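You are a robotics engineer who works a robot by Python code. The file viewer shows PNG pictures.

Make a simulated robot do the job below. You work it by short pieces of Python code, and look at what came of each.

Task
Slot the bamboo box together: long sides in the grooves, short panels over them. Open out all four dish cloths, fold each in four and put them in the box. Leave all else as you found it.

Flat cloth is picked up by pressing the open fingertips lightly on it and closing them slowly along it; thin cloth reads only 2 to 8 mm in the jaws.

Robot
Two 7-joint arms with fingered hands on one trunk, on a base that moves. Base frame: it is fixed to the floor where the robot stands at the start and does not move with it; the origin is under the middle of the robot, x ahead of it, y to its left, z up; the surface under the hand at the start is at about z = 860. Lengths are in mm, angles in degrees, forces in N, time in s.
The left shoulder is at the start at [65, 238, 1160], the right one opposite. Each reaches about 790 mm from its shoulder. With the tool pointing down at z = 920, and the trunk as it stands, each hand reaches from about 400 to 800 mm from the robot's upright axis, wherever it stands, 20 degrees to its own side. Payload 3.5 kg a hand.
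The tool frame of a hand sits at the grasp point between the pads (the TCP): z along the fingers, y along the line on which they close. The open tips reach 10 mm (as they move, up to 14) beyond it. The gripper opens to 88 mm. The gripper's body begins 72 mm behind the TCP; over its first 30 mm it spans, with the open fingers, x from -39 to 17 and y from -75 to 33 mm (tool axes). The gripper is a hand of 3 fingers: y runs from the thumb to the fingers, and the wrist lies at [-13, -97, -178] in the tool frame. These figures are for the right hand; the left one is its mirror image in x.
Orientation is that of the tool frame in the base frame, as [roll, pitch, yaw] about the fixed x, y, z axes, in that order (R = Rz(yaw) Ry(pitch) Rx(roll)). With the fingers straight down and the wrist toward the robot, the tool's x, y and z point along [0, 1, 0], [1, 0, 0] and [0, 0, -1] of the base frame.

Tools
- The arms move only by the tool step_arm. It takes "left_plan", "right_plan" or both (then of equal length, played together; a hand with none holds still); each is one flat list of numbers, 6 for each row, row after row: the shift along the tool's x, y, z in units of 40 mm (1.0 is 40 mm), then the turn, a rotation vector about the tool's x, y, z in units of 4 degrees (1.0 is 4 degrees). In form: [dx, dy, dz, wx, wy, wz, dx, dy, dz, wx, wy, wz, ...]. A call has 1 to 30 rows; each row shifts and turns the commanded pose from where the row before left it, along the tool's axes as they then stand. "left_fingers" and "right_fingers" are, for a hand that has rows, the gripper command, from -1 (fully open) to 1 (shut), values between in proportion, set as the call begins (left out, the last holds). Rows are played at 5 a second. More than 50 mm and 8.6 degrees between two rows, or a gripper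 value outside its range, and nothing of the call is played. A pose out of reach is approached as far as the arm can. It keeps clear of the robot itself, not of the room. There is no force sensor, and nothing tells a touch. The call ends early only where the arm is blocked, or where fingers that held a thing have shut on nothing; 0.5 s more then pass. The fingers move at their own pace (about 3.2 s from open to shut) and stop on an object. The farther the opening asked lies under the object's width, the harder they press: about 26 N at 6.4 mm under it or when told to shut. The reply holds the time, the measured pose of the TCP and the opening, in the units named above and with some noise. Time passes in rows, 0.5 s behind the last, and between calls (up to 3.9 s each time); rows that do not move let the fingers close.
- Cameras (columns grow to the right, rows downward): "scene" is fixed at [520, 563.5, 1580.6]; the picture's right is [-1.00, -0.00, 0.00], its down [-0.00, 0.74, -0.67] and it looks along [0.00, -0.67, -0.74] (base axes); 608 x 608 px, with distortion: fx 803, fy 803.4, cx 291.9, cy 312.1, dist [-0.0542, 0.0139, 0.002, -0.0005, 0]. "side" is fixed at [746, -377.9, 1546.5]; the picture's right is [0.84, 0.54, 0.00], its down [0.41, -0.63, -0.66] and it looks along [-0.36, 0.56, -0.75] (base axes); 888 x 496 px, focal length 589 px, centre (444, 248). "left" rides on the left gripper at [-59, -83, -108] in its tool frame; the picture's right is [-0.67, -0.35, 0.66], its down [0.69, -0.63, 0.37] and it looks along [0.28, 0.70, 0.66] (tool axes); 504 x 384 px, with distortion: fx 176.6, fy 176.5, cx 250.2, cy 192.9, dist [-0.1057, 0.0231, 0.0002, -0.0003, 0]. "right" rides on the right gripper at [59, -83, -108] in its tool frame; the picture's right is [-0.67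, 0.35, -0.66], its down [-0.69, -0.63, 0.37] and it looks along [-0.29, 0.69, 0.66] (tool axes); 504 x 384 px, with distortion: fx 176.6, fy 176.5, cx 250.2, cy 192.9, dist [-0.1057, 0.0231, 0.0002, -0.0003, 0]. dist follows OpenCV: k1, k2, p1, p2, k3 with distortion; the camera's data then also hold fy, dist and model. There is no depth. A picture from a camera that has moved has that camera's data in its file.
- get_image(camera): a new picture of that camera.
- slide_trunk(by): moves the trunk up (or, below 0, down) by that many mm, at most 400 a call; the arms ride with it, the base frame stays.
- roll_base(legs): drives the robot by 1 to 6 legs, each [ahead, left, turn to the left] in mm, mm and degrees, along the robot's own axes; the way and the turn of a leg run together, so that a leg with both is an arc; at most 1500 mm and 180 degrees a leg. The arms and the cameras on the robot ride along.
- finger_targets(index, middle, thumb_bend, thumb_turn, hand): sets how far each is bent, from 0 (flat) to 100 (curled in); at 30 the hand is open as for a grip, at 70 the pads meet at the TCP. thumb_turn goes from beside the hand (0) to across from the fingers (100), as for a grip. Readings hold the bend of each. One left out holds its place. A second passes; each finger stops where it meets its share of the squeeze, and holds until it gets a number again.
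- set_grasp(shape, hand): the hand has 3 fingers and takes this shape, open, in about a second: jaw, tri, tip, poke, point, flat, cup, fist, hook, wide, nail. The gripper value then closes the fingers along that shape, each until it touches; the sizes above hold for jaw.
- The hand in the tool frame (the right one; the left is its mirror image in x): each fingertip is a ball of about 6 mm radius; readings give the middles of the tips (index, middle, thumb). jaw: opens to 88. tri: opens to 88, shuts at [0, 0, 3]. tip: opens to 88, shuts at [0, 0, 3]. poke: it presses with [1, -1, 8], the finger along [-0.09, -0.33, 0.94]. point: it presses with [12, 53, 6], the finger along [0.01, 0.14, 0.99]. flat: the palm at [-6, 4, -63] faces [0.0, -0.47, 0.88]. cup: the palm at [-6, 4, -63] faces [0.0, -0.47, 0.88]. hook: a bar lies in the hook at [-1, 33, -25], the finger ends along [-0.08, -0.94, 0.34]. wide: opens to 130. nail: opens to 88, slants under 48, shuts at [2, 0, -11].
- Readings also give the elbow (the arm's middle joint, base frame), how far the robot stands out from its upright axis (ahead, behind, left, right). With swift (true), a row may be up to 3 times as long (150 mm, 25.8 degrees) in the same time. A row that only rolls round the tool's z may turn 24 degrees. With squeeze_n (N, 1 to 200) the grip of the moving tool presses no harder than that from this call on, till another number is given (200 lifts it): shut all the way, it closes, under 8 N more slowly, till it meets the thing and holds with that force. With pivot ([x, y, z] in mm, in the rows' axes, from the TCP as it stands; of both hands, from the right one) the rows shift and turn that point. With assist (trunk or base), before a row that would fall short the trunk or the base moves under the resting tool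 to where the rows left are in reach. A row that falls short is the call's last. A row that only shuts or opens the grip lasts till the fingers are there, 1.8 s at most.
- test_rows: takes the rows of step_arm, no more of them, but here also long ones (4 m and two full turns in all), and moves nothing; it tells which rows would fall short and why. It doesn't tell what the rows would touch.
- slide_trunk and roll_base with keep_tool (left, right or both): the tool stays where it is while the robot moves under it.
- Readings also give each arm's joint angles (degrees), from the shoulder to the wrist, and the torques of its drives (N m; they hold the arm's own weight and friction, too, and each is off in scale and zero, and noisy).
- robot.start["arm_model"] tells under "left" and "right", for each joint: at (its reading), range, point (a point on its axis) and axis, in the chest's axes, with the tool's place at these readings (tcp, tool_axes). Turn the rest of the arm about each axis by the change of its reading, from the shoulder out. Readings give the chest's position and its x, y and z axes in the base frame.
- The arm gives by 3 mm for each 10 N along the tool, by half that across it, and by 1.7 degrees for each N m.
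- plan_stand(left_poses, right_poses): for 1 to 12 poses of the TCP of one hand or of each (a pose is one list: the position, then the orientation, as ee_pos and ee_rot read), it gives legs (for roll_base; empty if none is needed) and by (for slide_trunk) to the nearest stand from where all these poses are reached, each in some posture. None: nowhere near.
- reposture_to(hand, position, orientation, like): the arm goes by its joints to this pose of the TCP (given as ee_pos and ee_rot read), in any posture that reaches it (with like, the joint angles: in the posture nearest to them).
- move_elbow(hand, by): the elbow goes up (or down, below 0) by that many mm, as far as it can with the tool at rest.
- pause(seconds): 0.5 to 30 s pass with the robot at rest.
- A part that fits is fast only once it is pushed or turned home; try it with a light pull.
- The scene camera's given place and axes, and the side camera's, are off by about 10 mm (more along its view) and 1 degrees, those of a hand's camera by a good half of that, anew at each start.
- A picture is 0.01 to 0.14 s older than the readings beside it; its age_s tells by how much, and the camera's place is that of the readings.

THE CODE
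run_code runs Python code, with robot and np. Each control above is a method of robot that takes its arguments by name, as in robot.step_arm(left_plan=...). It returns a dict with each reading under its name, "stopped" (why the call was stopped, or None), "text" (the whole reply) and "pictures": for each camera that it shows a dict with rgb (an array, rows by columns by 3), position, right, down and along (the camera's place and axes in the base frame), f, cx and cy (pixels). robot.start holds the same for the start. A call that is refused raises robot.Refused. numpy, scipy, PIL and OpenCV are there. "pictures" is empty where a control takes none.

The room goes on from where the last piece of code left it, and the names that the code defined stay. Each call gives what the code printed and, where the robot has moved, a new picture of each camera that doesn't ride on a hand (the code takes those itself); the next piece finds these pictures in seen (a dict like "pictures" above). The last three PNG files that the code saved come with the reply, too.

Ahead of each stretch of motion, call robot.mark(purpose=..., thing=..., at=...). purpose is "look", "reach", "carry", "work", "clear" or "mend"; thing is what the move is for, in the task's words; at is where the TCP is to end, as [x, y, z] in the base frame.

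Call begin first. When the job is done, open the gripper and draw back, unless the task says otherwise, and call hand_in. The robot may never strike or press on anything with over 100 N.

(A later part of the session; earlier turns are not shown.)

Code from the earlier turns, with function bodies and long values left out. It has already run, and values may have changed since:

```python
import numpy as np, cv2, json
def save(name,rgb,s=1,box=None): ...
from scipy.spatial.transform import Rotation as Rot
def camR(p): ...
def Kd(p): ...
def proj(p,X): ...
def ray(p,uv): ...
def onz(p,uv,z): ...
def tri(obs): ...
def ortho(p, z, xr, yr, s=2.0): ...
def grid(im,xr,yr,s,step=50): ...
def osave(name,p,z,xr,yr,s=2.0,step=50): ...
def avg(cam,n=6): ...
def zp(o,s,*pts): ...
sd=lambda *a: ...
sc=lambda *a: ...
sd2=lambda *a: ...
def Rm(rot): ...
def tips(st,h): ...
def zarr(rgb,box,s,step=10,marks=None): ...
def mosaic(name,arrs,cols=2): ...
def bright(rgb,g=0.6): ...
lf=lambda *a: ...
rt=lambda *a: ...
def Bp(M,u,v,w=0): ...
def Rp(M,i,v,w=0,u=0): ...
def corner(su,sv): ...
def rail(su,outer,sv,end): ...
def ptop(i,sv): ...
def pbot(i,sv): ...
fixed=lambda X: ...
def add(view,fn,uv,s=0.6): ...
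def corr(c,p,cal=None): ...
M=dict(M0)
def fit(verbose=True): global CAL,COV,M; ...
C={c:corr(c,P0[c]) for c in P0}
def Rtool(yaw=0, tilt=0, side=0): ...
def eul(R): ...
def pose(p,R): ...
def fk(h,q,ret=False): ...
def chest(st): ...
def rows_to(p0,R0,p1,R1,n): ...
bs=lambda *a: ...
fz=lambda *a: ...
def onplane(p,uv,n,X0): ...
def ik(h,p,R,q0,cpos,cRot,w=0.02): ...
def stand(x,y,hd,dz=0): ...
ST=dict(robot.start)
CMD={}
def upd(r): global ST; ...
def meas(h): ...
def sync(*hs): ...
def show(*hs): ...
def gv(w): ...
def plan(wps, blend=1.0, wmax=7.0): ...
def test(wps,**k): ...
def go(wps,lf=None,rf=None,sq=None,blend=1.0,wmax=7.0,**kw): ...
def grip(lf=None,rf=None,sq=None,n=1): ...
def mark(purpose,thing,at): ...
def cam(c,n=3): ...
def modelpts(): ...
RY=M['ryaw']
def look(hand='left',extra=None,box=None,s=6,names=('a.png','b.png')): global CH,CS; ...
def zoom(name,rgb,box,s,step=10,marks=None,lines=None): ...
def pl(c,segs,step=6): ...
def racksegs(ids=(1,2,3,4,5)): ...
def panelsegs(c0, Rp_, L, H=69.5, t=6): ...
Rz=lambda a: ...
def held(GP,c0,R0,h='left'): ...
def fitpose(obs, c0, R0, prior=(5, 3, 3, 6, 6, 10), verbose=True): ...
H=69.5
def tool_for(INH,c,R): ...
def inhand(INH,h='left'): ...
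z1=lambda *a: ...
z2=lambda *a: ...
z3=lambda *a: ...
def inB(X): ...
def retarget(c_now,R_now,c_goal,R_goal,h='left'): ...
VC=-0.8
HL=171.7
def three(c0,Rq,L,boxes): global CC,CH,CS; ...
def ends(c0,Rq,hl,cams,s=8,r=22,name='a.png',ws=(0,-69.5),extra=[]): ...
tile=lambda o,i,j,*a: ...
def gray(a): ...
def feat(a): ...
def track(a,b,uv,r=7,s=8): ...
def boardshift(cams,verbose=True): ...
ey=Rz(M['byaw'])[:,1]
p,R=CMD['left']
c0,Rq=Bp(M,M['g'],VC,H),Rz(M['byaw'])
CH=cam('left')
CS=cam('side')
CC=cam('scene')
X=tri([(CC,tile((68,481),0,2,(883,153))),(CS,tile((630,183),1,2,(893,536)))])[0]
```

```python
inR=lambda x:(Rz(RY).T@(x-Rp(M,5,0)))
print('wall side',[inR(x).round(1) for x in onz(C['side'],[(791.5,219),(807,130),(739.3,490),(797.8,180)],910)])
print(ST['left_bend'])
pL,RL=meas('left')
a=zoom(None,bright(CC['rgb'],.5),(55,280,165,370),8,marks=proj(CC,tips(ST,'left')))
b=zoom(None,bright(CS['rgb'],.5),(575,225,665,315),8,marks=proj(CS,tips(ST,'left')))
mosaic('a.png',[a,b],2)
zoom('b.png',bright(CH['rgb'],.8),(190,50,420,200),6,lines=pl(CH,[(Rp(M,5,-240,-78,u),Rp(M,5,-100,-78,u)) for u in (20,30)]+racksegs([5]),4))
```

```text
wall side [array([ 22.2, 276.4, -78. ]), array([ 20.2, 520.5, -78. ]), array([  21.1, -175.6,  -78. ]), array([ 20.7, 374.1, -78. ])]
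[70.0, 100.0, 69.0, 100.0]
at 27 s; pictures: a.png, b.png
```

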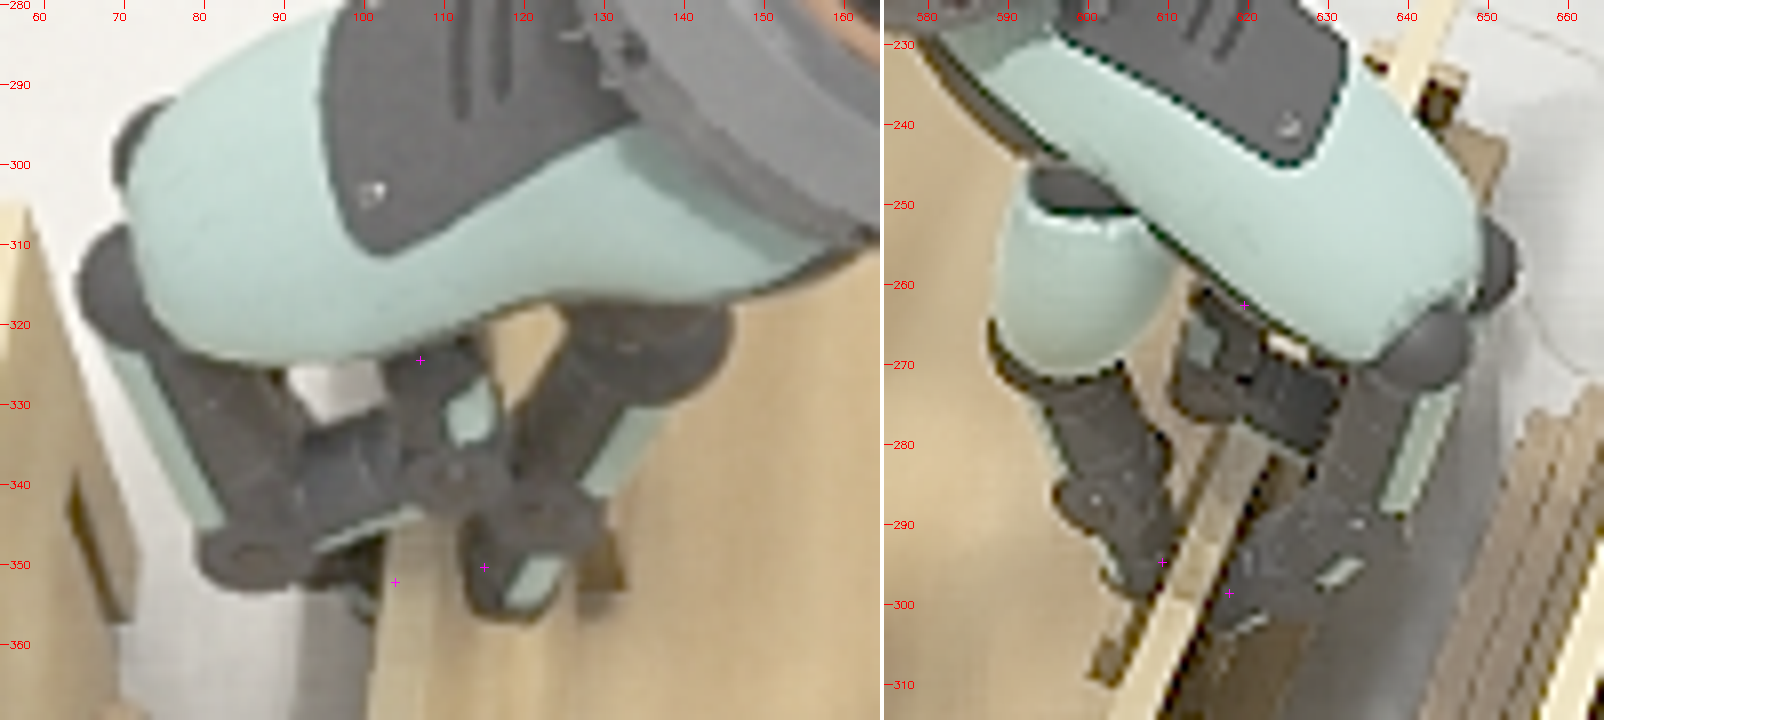

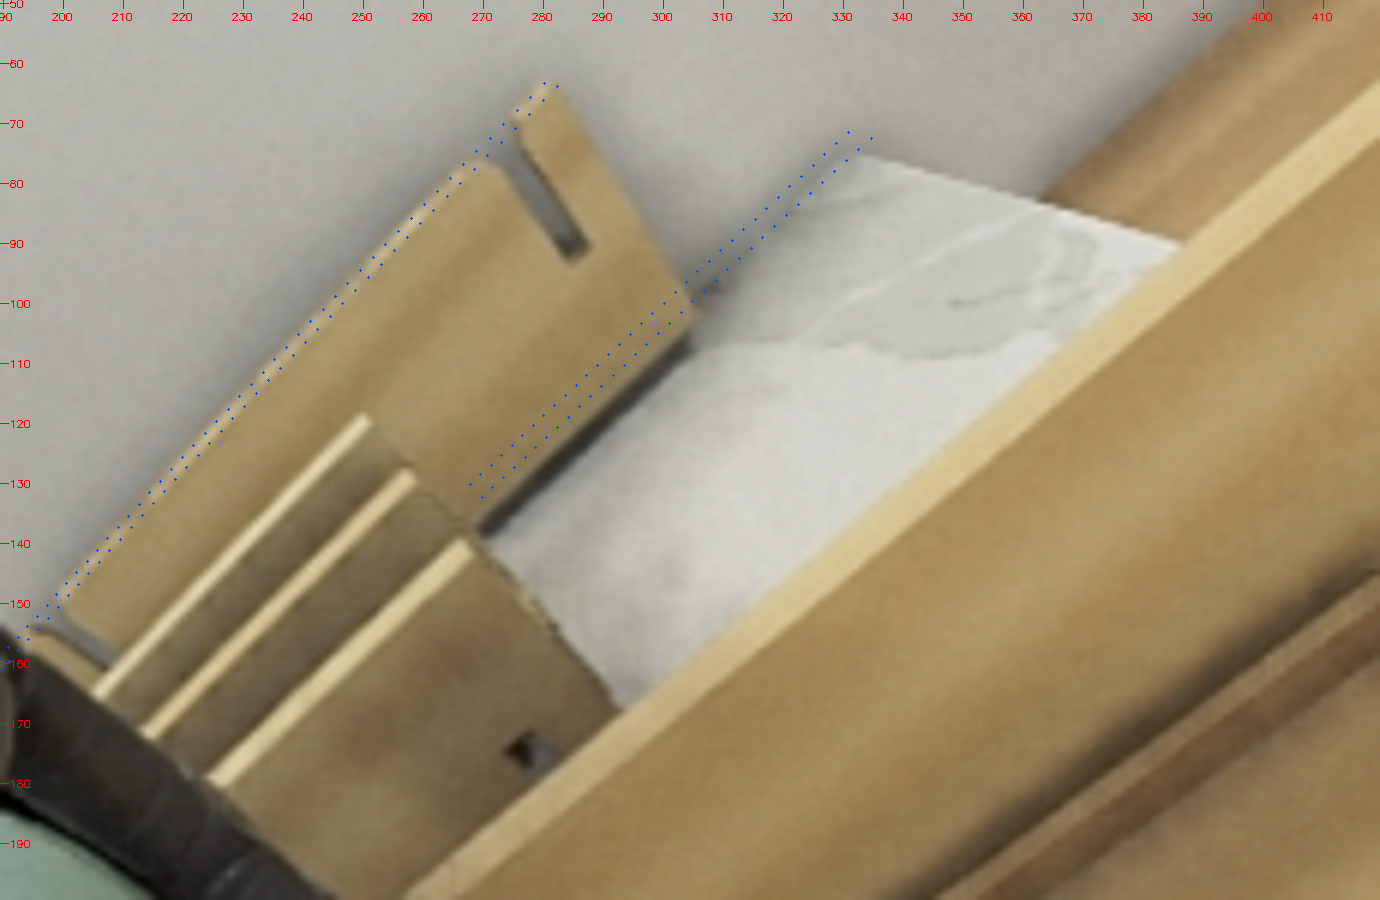

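```python
p,R=CMD['left']
mark('clear','long side',p+[0,0,45])
go([{'left':(p+[0,0,5],R),'v':2.5}],lf=gv(16))
R5=Rtool(RY,25); itip=np.array([0,12.9,3.0])
hov=Rp(M,5,13,12,9.0)-R5@itip+[1.2,0,-1.2]
mark('reach','long side',Rp(M,5,13,-9))
w=[{'left':(p+[0,0,50],R),'v':20},{'left':(hov+[-25,0,28],R5),'v':35},{'left':(hov,R5),'v':15}]
if test(w): go(w)
show('left')
CH=cam('left'); CS=cam('side'); CC=cam('scene'); T=tips(ST,'left')
print([inR(t).round(1) for t in T]); boardshift([('scene',CC),('side',CS)])
wall=[(Rp(M,5,13,-10,21),Rp(M,5,13,90,21))]
zoom('a.png',bright(CH['rgb'],.8),(140,110,340,300),5,marks=proj(CH,T),lines=pl(CH,racksegs([5])+wall,3))
zoom('b.png',bright(CS['rgb'],.7),(700,230,850,370),7,marks=proj(CS,T),lines=pl(CS,racksegs([5])+wall,3))
```

```text
11 rows: every row is in reach
left pos [846.8, 164.8, 997.9] rot [155.1, 0.0, 94.8] w 16.3 err [-3.1 -0.6  1.8] q [55.0, 68.0, -37.0, 70.0, 44.0, -60.0, 74.0] tips [[-0.1, 13.1, 3.5], [6.4, -3.2, -39.6], [0.3, -13.5, 1.1]]
t 30.4 base [0.3, 1.7, -27.9] chest [9.3, -4.8, 1158.5]
[array([ 7.4, 12.4, 12.2]), array([-25.5,  19. ,  44.5]), array([-17.7,  12.8,   3.2])]
board shift [-3.29 -2.6 ] -0.5 n 6 rms 0.23
at 30 s; pictures: scene, side, a.png, b.png
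```

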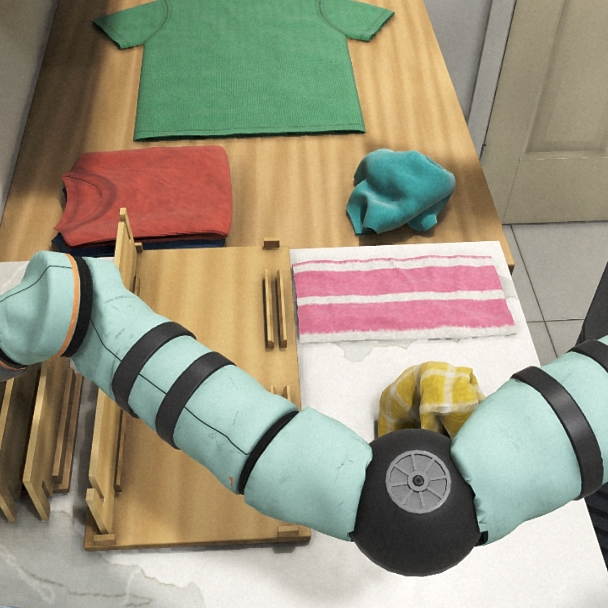

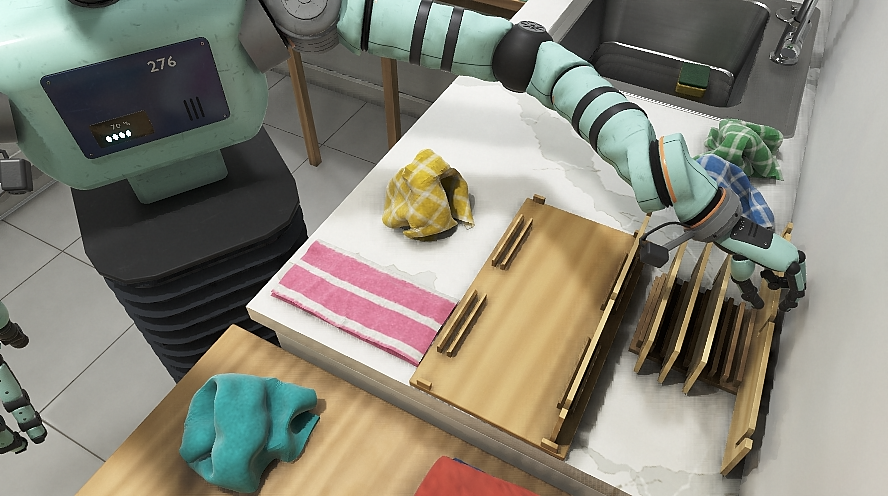

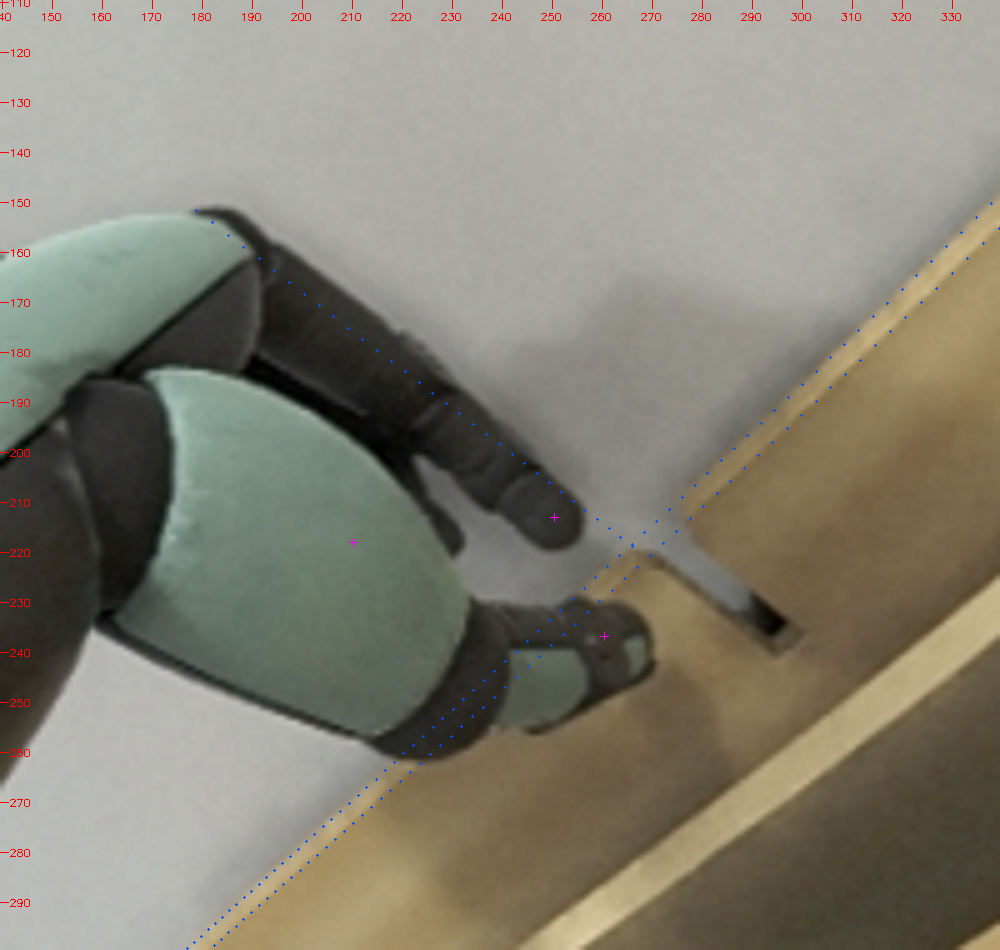

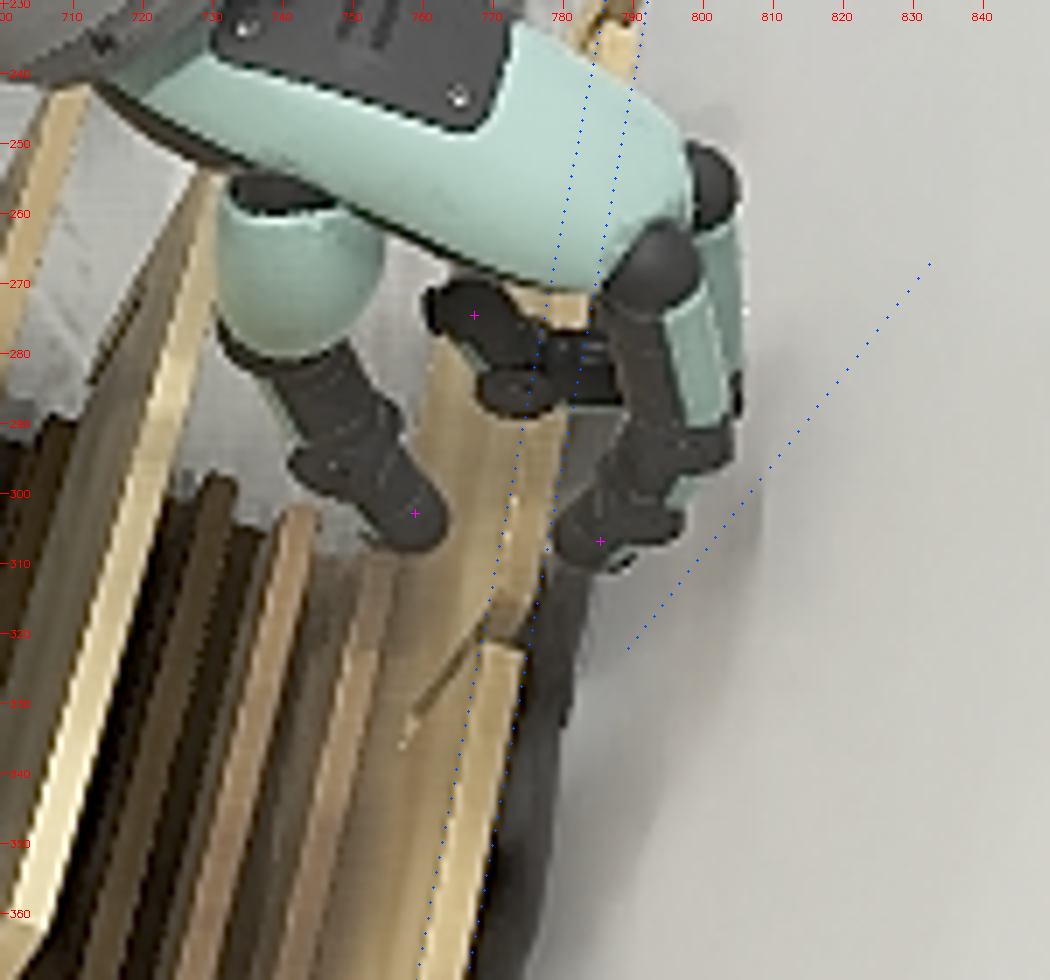

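```python
p,R=CMD['left']; rx_=Rz(RY)[:,0]
err=meas('left')[0]-p
R5b=Rtool(RY,13)
g5=Rp(M,5,13,-9,-7.5)-np.array([-2.0,-0.4,1.4])
go([{'left':(p+2.0*rx_+[0,0,-6],R),'v':6},{'left':(p+2.0*rx_+[0,0,-21],R),'v':8}]); show('left')
go([{'left':(g5,R5b),'v':4,'w':4}],lf=gv(10)); show('left')
grip(lf=1); show('left')
CH=cam('left'); CS=cam('side'); T=tips(ST,'left'); print([inR(t).round(1) for t in T])
zoom('a.png',bright(CH['rgb'],.8),(130,10,504,380),3,marks=proj(CH,T),lines=pl(CH,racksegs([3,5]),3))
zoom('b.png',bright(CS['rgb'],.7),(620,210,830,490),5,marks=proj(CS,T),lines=pl(CS,racksegs([1,3,5]),5))
```

```text
left pos [847.6, 164.2, 978.7] rot [154.6, 0.0, 94.8] w 15.7 err [-4.3 -1.4  3.6] q [53.0, 66.0, -37.0, 68.0, 41.0, -57.0, 75.0] tips [[-0.3, 12.0, 3.2], [7.6, -2.7, -39.8], [0.3, -13.5, 1.1]]
t 31.8 base [0.3, 1.7, -27.9] chest [7.2, -4.9, 1158.5]
left pos [845.1, 164.9, 979.1] rot [166.7, 0.0, 94.5] w 10.1 err [-2.1 -0.6  1.5] q [60.0, 64.0, -38.0, 59.0, 60.0, -65.0, 62.0] tips [[-0.8, 7.0, 1.7], [6.6, -3.0, -47.6], [0.4, -9.2, 2.2]]
t 33.1 base [0.4, 1.7, -27.9] chest [9.3, -4.5, 1158.5]
left pos [845.7, 164.6, 978.7] rot [166.8, 0.0, 94.5] w 6.6 err [-1.5 -0.9  1.1] q [60.0, 64.0, -38.0, 59.0, 60.0, -65.0, 61.0] tips [[-0.6, 5.9, 2.2], [6.6, -2.8, -48.0], [-1.8, -5.9, 1.1]]
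t 34.0 base [0.3, 1.7, -27.9] chest [9.7, -4.6, 1158.5]
[array([ -0.8,  11.8, -10.1]), array([-20.7,  19.1,  36.8]), array([-12.5,  10.7, -11.7])]
at 34 s; pictures: scene, side, a.png, b.png
```

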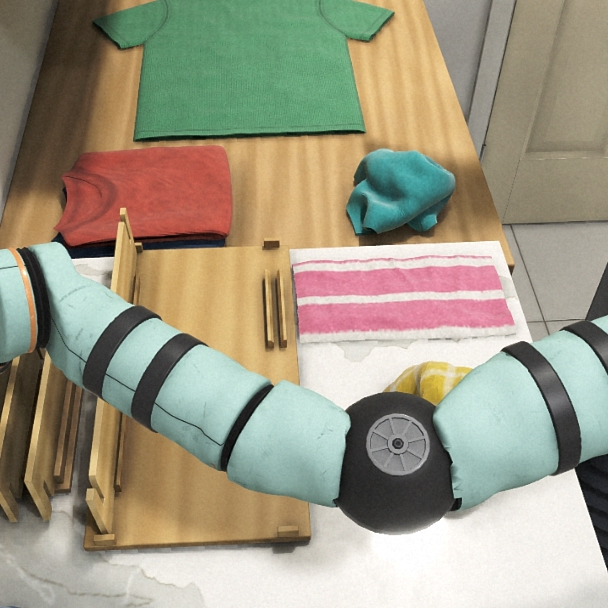

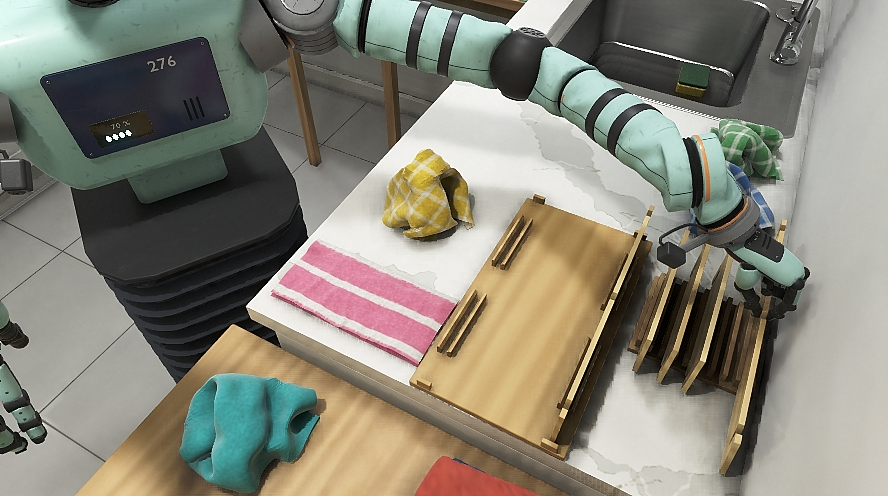

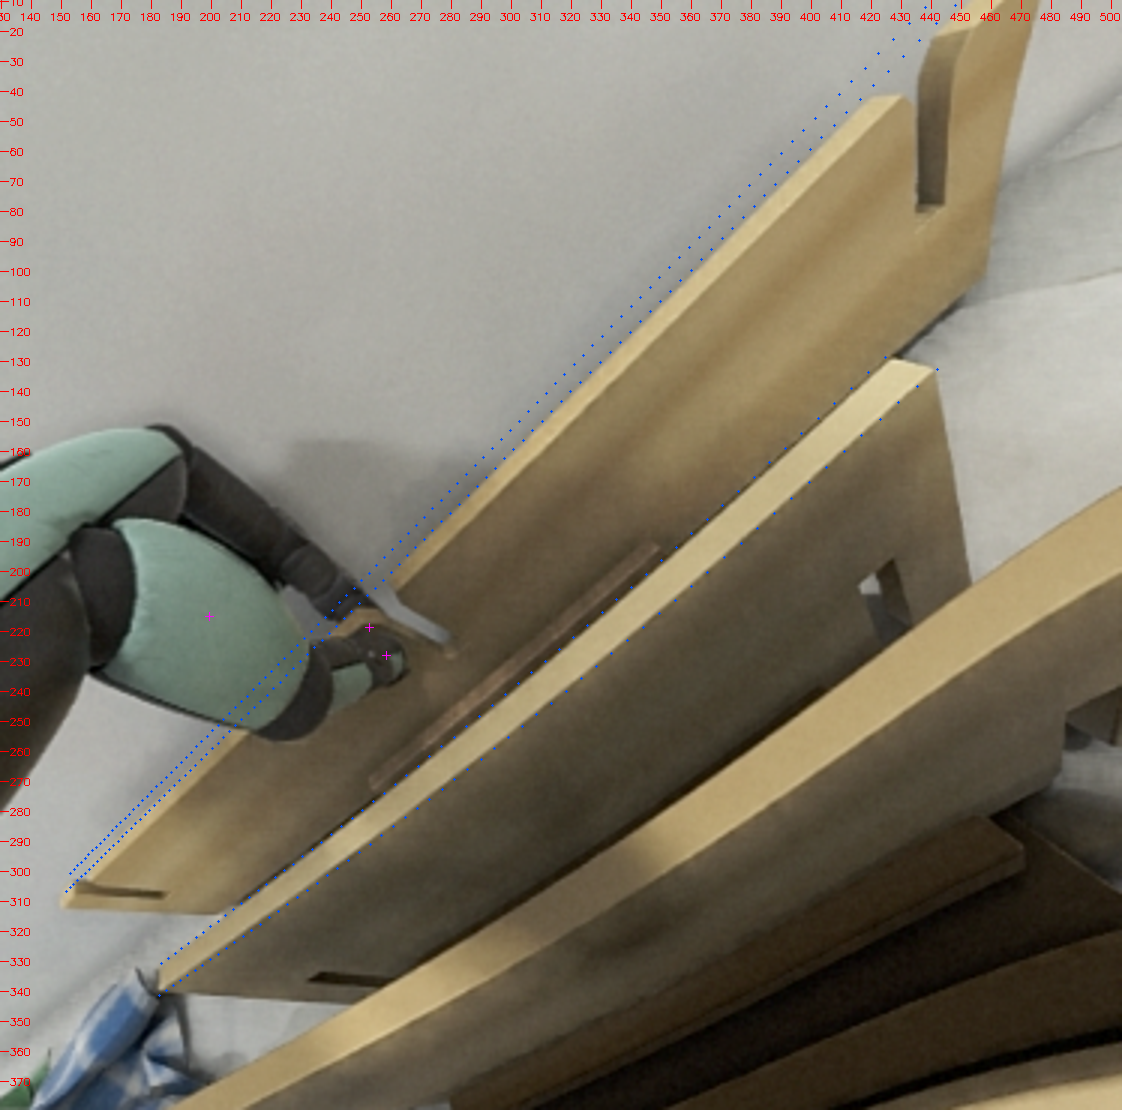

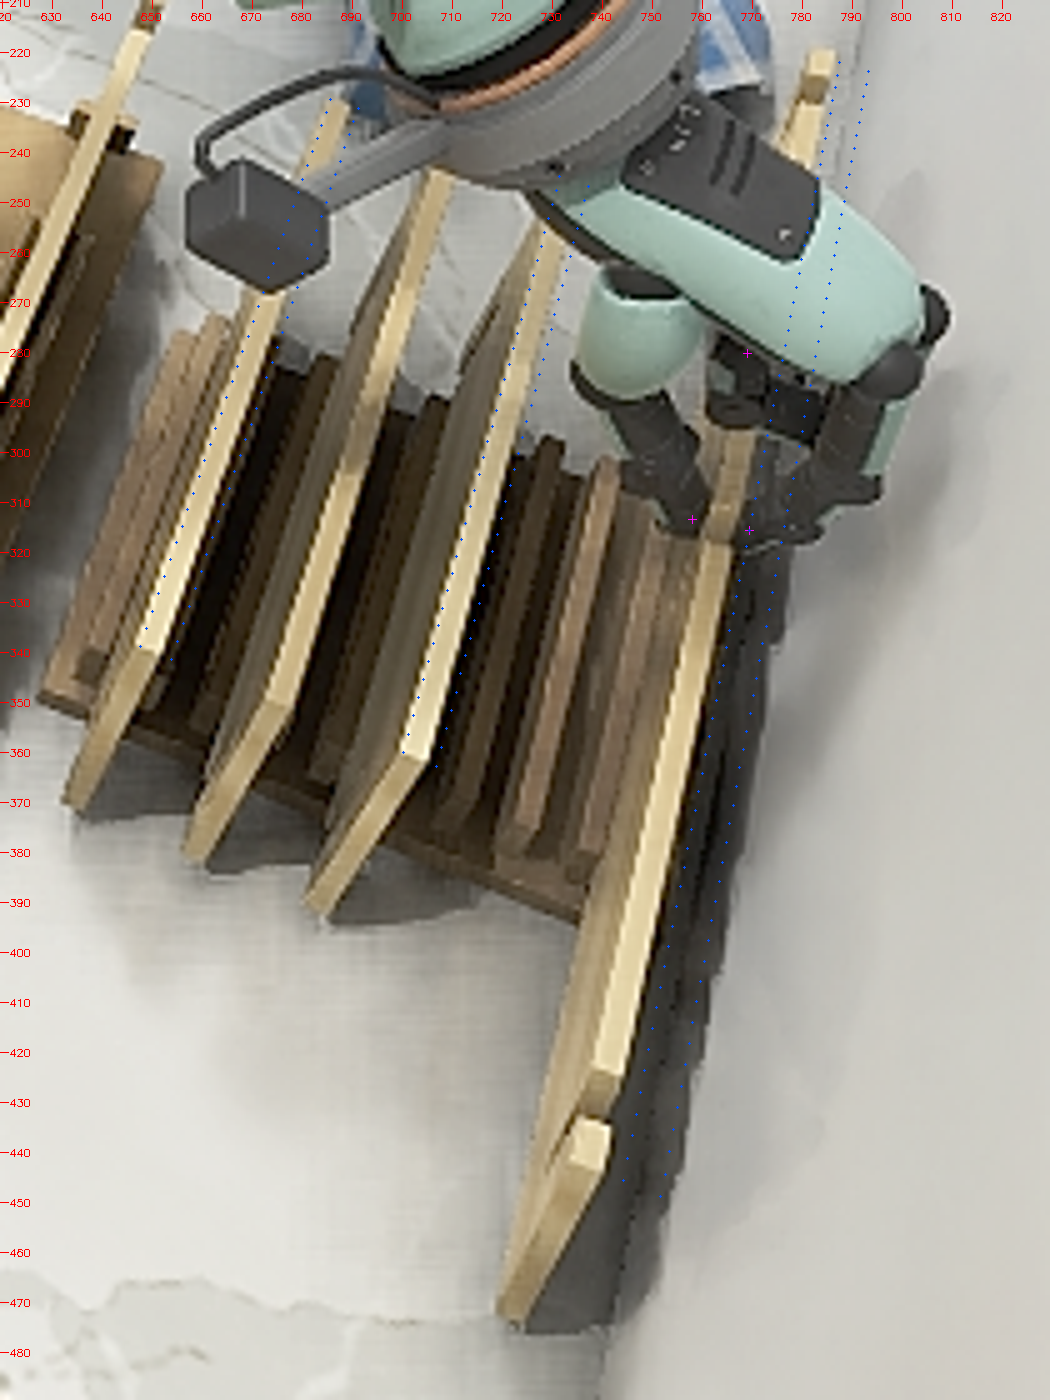

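```python
GP5=meas('left'); c5=Rp(M,5,0,0,-7.5); Rq5=Rz(RY)@Rot.from_euler('y',-5.5,degrees=True).as_matrix()
p,R=CMD['left']
mark('carry','long side',Bp(M,-M['g'],13,60))
w=[{'left':(p-2.3*rx_+[0,0,22],R),'v':8},{'left':(p-16*rx_+[0,0,55],Rtool(RY+2,5)),'v':18}]
if test(w+[{'left':(p-22*rx_+[0,0,95],Rtool(RY+2,5))}]): go(w)
show('left')
c0,Rq=held(GP5,c5,Rq5)
CH=cam('left'); CS=cam('side'); CC=cam('scene'); S=panelsegs(c0,Rq,2*HL)
zoom('a.png',bright(CH['rgb'],.8),(130,10,504,380),3,lines=pl(CH,S))
zoom('b.png',bright(CS['rgb'],.8),(660,170,850,470),5,lines=pl(CS,S,8))
```

```text
7 rows: every row is in reach
left pos [829.9, 163.8, 1033.3] rot [175.0, -0.1, 96.6] w 6.4 err [-1.3 -0.4  0.7] q [68.0, 65.0, -35.0, 56.0, 72.0, -82.0, 61.0] tips [[-0.6, 5.9, 2.2], [6.9, -1.7, -48.5], [-0.1, -6.4, 0.5]]
t 35.7 base [0.3, 1.7, -27.9] chest [10.9, -4.7, 1158.4]
at 36 s; pictures: scene, side, a.png, b.png
```

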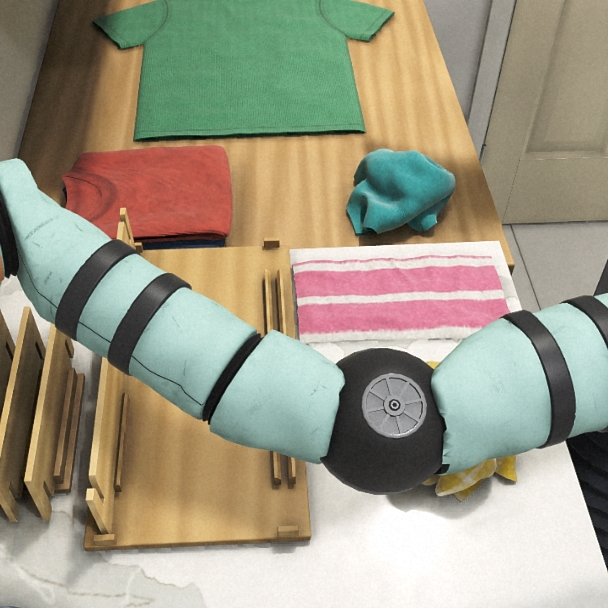

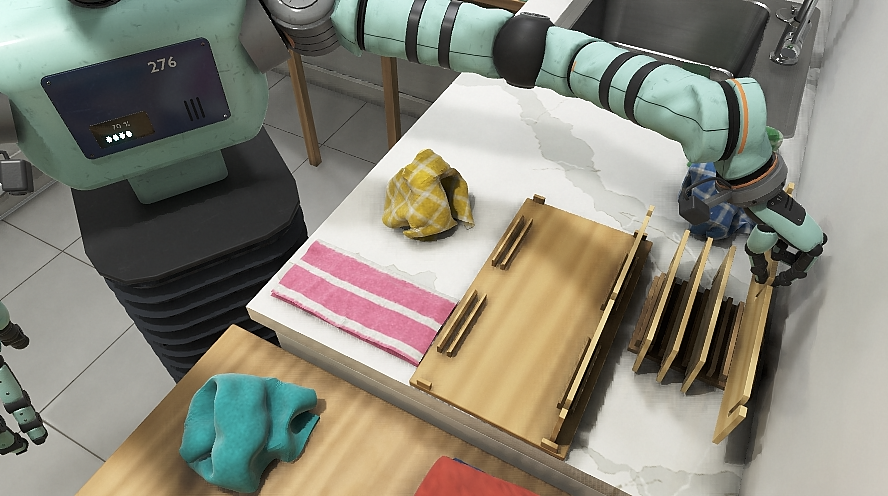

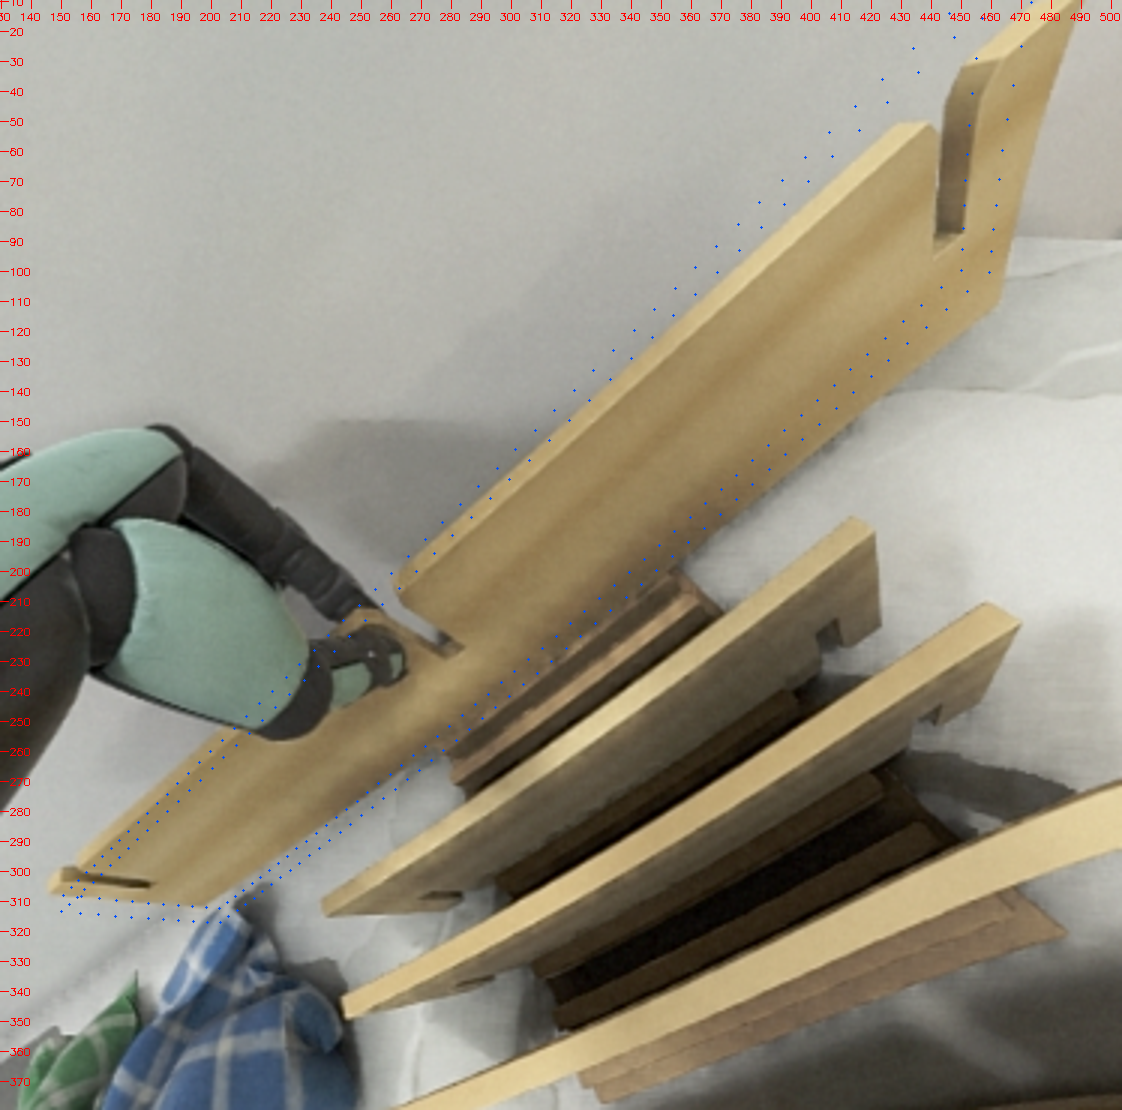

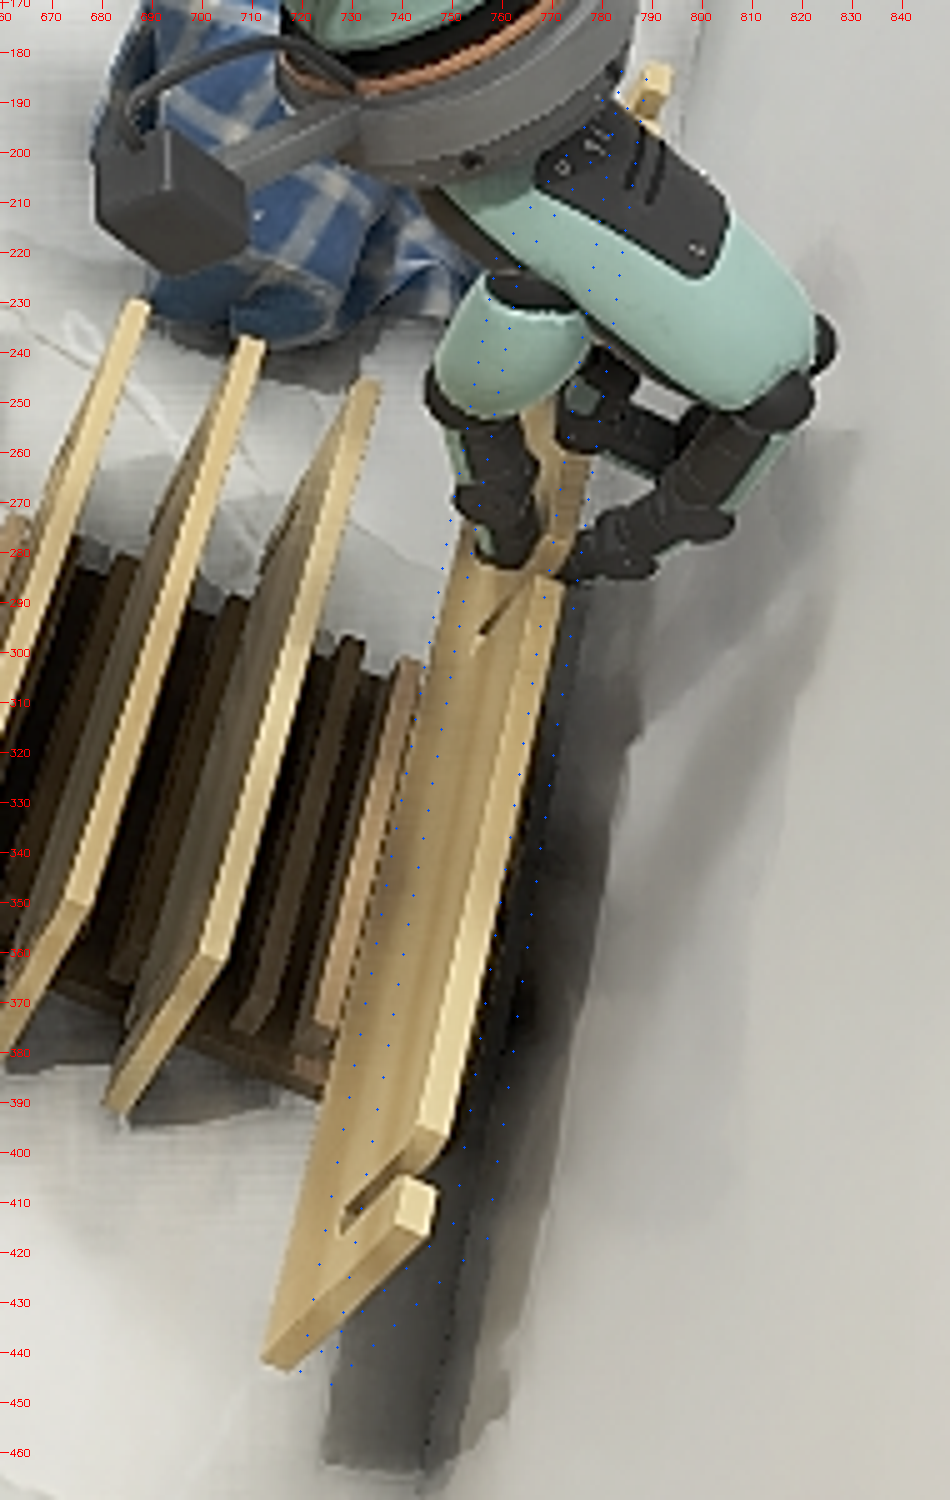

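```python
H=70.0
z1=lambda *a: zp((660,170),5,*a); z2=lambda *a: zp((130,10),3,*a)
obs=[(CS,(0,-HL,0),z1((412,1230))),(CS,(0,-HL,-H),z1((275,1366))),(CS,(0,HL,0),z1((659,63))),(CH,(-3,-HL,-H),z2((998,305))),(CH,(-3,HL,-H),z2((207,907))),(CH,(-3,HL,0),z2((48,893))),
 (CH,((3,0,0),(3,1,0)),z2((895,123))),(CH,((-3,0,0),(-3,1,0)),z2((922,124)))]
c1,R1=fitpose(obs,c0,Rq)
pL,RL=meas('left'); INH=(RL.T@(c1-pL),RL.T@R1)
pitch=Rot.from_euler('x',1.0,degrees=True).as_matrix()
tp,tR=tool_for(INH,Bp(M,-M['g'],VC-1.2,H+24),Rz(M['byaw'])@pitch); tp=tp-np.array([-1.6,-0.4,1.2]); print(tp,eul(tR))
p,R=CMD['left']
w=[{'left':(p+[-8,0,42],R),'v':25},{'left':([650,115,1075],tR),'v':38},{'left':([tp[0],tp[1],1040],tR),'v':35},{'left':(tp,tR),'v':15}]
if test(w+[{'left':(tp+[0,0,-35],tR)}]):
    go(w); show('left')
    c0,Rq=inhand(INH)
    CH=cam('left'); CS=cam('side'); CC=cam('scene')
    ends(c0,Rq,HL,[CC,CS,CH])
```

```text
delta [-0.88  0.24 -0.45  2.04 -1.63 -2.05] sd [0.45 0.38 0.34 0.12 0.46 0.11]
[[0.8, -0.4], [1.0, 0.4], [1.6, 0.6], [0.5, 0.0], [-0.3, 0.2], [-0.0, 1.0], [0.4], [0.9]]
c [ 831.3  151.7 1042.1] eul [2.13 1.11 4.89]
[ 531.81980915   81.94332668 1003.12362185] [173.92790594   1.05825796  95.97917605]
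15 rows: every row is in reach
left pos [531.3, 81.8, 1003.8] rot [173.9, 0.8, 96.1] w 6.4 err [-0.5 -0.1  0.7] q [56.0, 87.0, -44.0, 138.0, 89.0, -117.0, 138.0] tips [[-0.6, 5.9, 2.2], [6.9, -1.7, -48.5], [-0.1, -6.4, 0.5]]
t 39.6 base [0.3, 1.7, -27.9] chest [9.9, -4.7, 1158.6]
tiles (origin, scale 8) (np.int64(247), np.int64(166)) (np.int64(248), np.int64(214)) (np.int64(264), np.int64(450)) (np.int64(264), np.int64(493)) (np.int64(402), np.int64(322)) (np.int64(405), np.int64(354)) (np.int64(524), np.int64(133)) (np.int64(518), np.int64(169)) (np.int64(463), np.int64(-16)) (np.int64(436), np.int64(88)) (np.int64(124), np.int64(283)) (np.int64(176), np.int64(288))
at 40 s; pictures: scene, side, a.png
```

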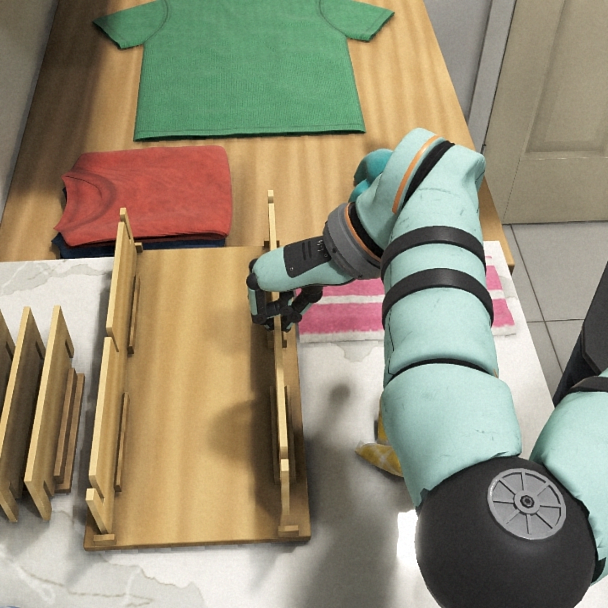

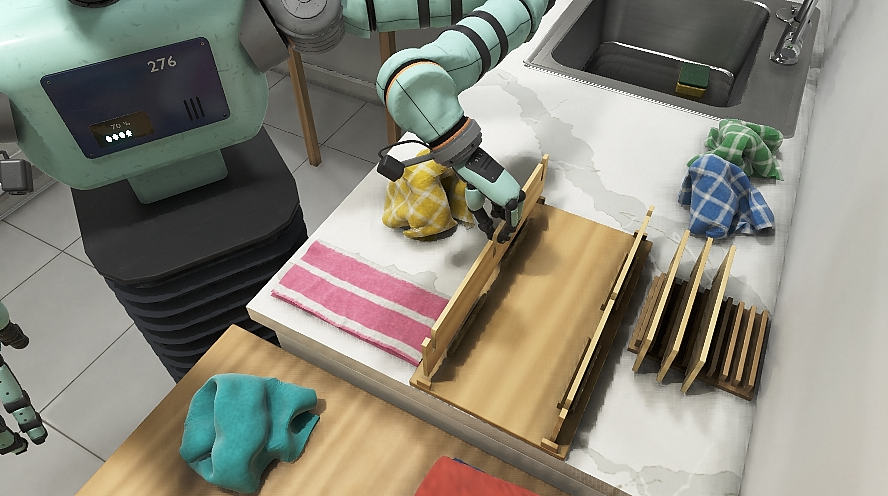

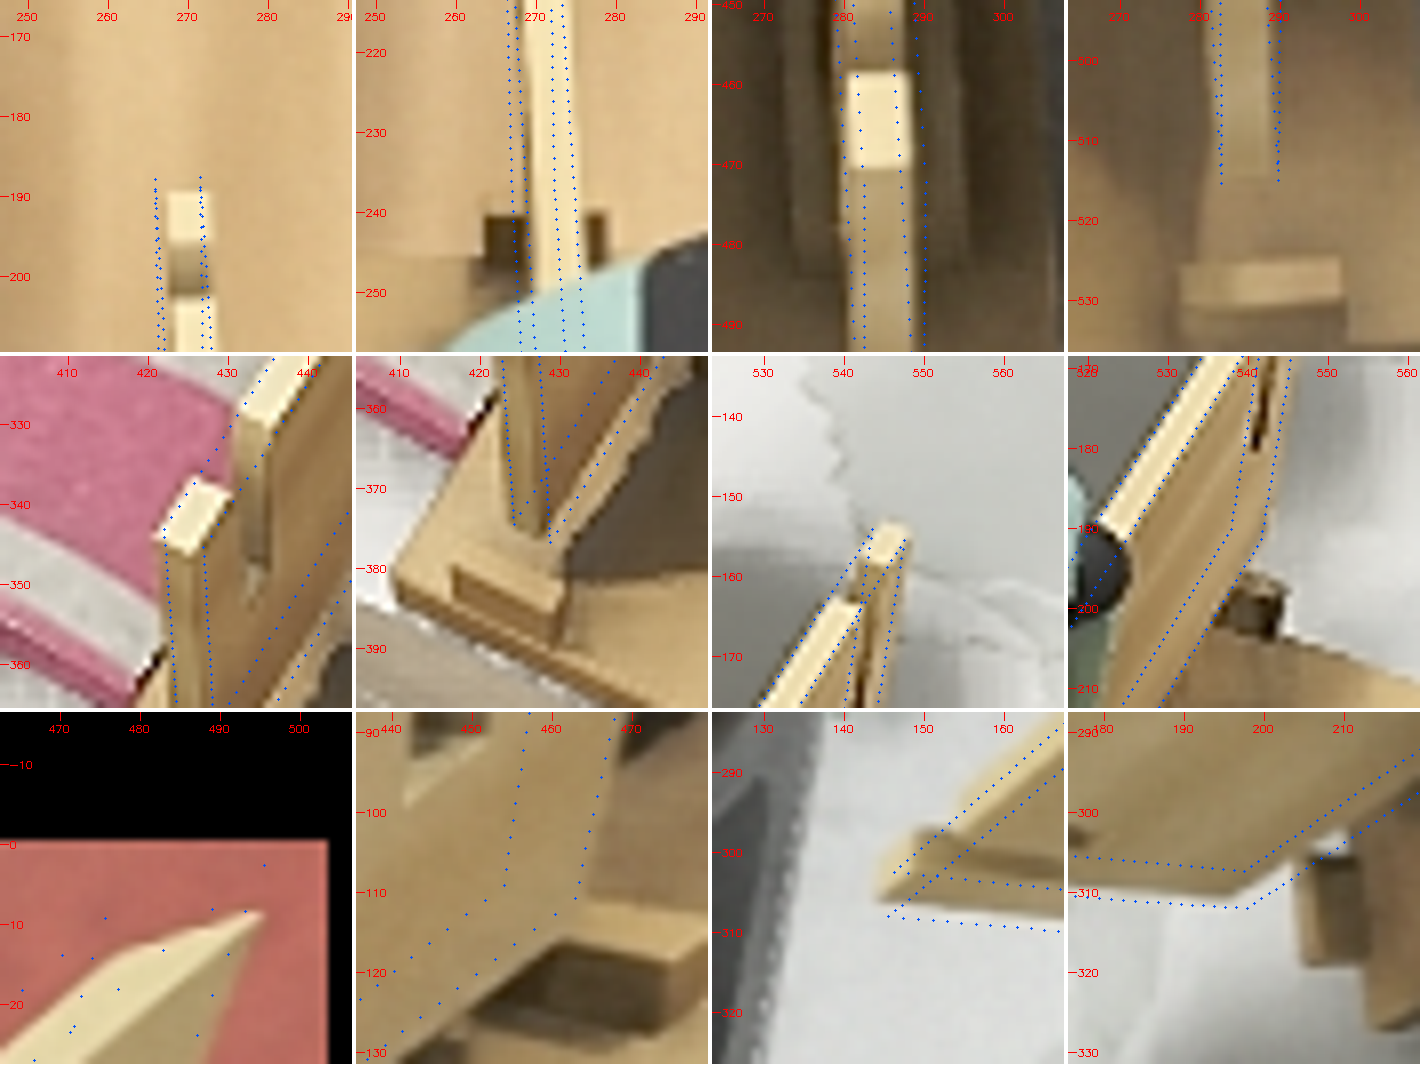

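```python
obs=[(CC,(0,-HL,0),tile((247,166),0,0,(191,191))),(CC,(0,HL,0),tile((264,450),0,2,(880,168))),(CC,(0,HL,-H),tile((264,493),0,3,(1242,178))),
 (CS,(0,-HL,0),tile((402,322),1,0,(173,548))),(CS,(0,-HL,-H),tile((405,354),1,1,(526,533))),(CS,(0,HL,0),tile((524,133),1,2,(897,524))),
 (CH,(-3,-HL,-H),tile((436,88),2,1,(580,908))),(CH,(-3,HL,-H),tile((176,288),2,3,(1240,895))),(CH,(-3,HL,0),tile((124,283),2,2,(876,902)))]
c1,R1=fitpose(obs,c0,Rq)
for v in(-HL,HL): print('bottom',inB(c1+R1@[0,v,-H]).round(1),'top',inB(c1+R1@[0,v,0]).round(1))
# stops: inner top edges
zs=M['bz']+11.8
print('NL inner (scene)',inB(onz(CC,tile((264,493),0,3,(1262,261)),zs)).round(1),'NL inner (hand)',inB(onz(CH,tile((176,288),2,3,(1312,900)),zs)).round(1))
print('NR inner (hand)',inB(onz(CH,tile((436,88),2,1,(610,950)),zs)).round(1),'NR outer (side)',inB(onz(CS,tile((405,354),1,1,(505,590)),zs)).round(1),'NL outer (scene)',inB(onz(CC,tile((264,493),0,3,(1262,303)),zs)).round(1))
```

```text
delta [ 0.06 -0.52  0.44  0.58 -0.17 -0.41] sd [0.3  0.27 0.36 0.11 0.36 0.08]
[[-0.6, -1.0], [0.2, -0.0], [-0.8, -0.2], [0.2, -0.6], [0.2, 0.4], [-0.1, 0.7], [0.3, 1.0], [-0.3, 0.5], [-0.0, 0.3]]
c [ 532.6   69.3 1013.3] eul [ 1.83 -0.18  3.98]
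bottom [ -77.1 -171.8   18.4] top [ -77.3 -174.    88.4]
bottom [-75.4 171.5  29.4] top [-75.6 169.2  99.4]
NL inner (scene) [-78.1 172.7  11.8] NL inner (hand) [-76.6 174.7  11.8]
NR inner (hand) [ -81.3 -173.8   11.8] NR outer (side) [ -77.6 -177.8   11.8] NL outer (scene) [-77.9 177.5  11.8]
at 40 s; pictures: none, as the robot has not moved
```

```python
def goal_bottom(u,v,w,pitch_deg):
    R=Rz(M['byaw'])@Rot.from_euler('x',pitch_deg,degrees=True).as_matrix()
    return Bp(M,u,v,w)+R@[0,0,H],R
ta=retarget(c1,R1,*goal_bottom(-M['g'],-0.7,19,1.8)); tb=retarget(c1,R1,*goal_bottom(-M['g'],-0.7,11.5,1.8))
go([{'left':ta,'v':4},{'left':tb,'v':2.5}]); show('left')
c0,Rq=goal_bottom(-M['g'],-0.7,11.5,1.8)
CH=cam('left'); CS=cam('side'); CC=cam('scene')
ends(c0,Rq,HL,[CC,CS,CH])
```

```text
left pos [529.4, 81.3, 992.4] rot [174.0, 1.3, 96.1] w 6.4 err [-1.2 -0.   1.7] q [54.0, 86.0, -44.0, 139.0, 87.0, -116.0, 138.0] tips [[-0.6, 5.9, 2.2], [6.9, -1.7, -48.5], [-0.1, -6.4, 0.5]]
t 41.0 base [0.3, 1.7, -27.9] chest [9.9, -4.5, 1158.6]
tiles (origin, scale 8) (np.int64(248), np.int64(175)) (np.int64(249), np.int64(222)) (np.int64(265), np.int64(456)) (np.int64(265), np.int64(498)) (np.int64(401), np.int64(329)) (np.int64(403), np.int64(359)) (np.int64(522), np.int64(139)) (np.int64(516), np.int64(174)) (np.int64(460), np.int64(-8)) (np.int64(434), np.int64(92)) (np.int64(122), np.int64(282)) (np.int64(174), np.int64(287))
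at 41 s; pictures: scene, side, a.png
```

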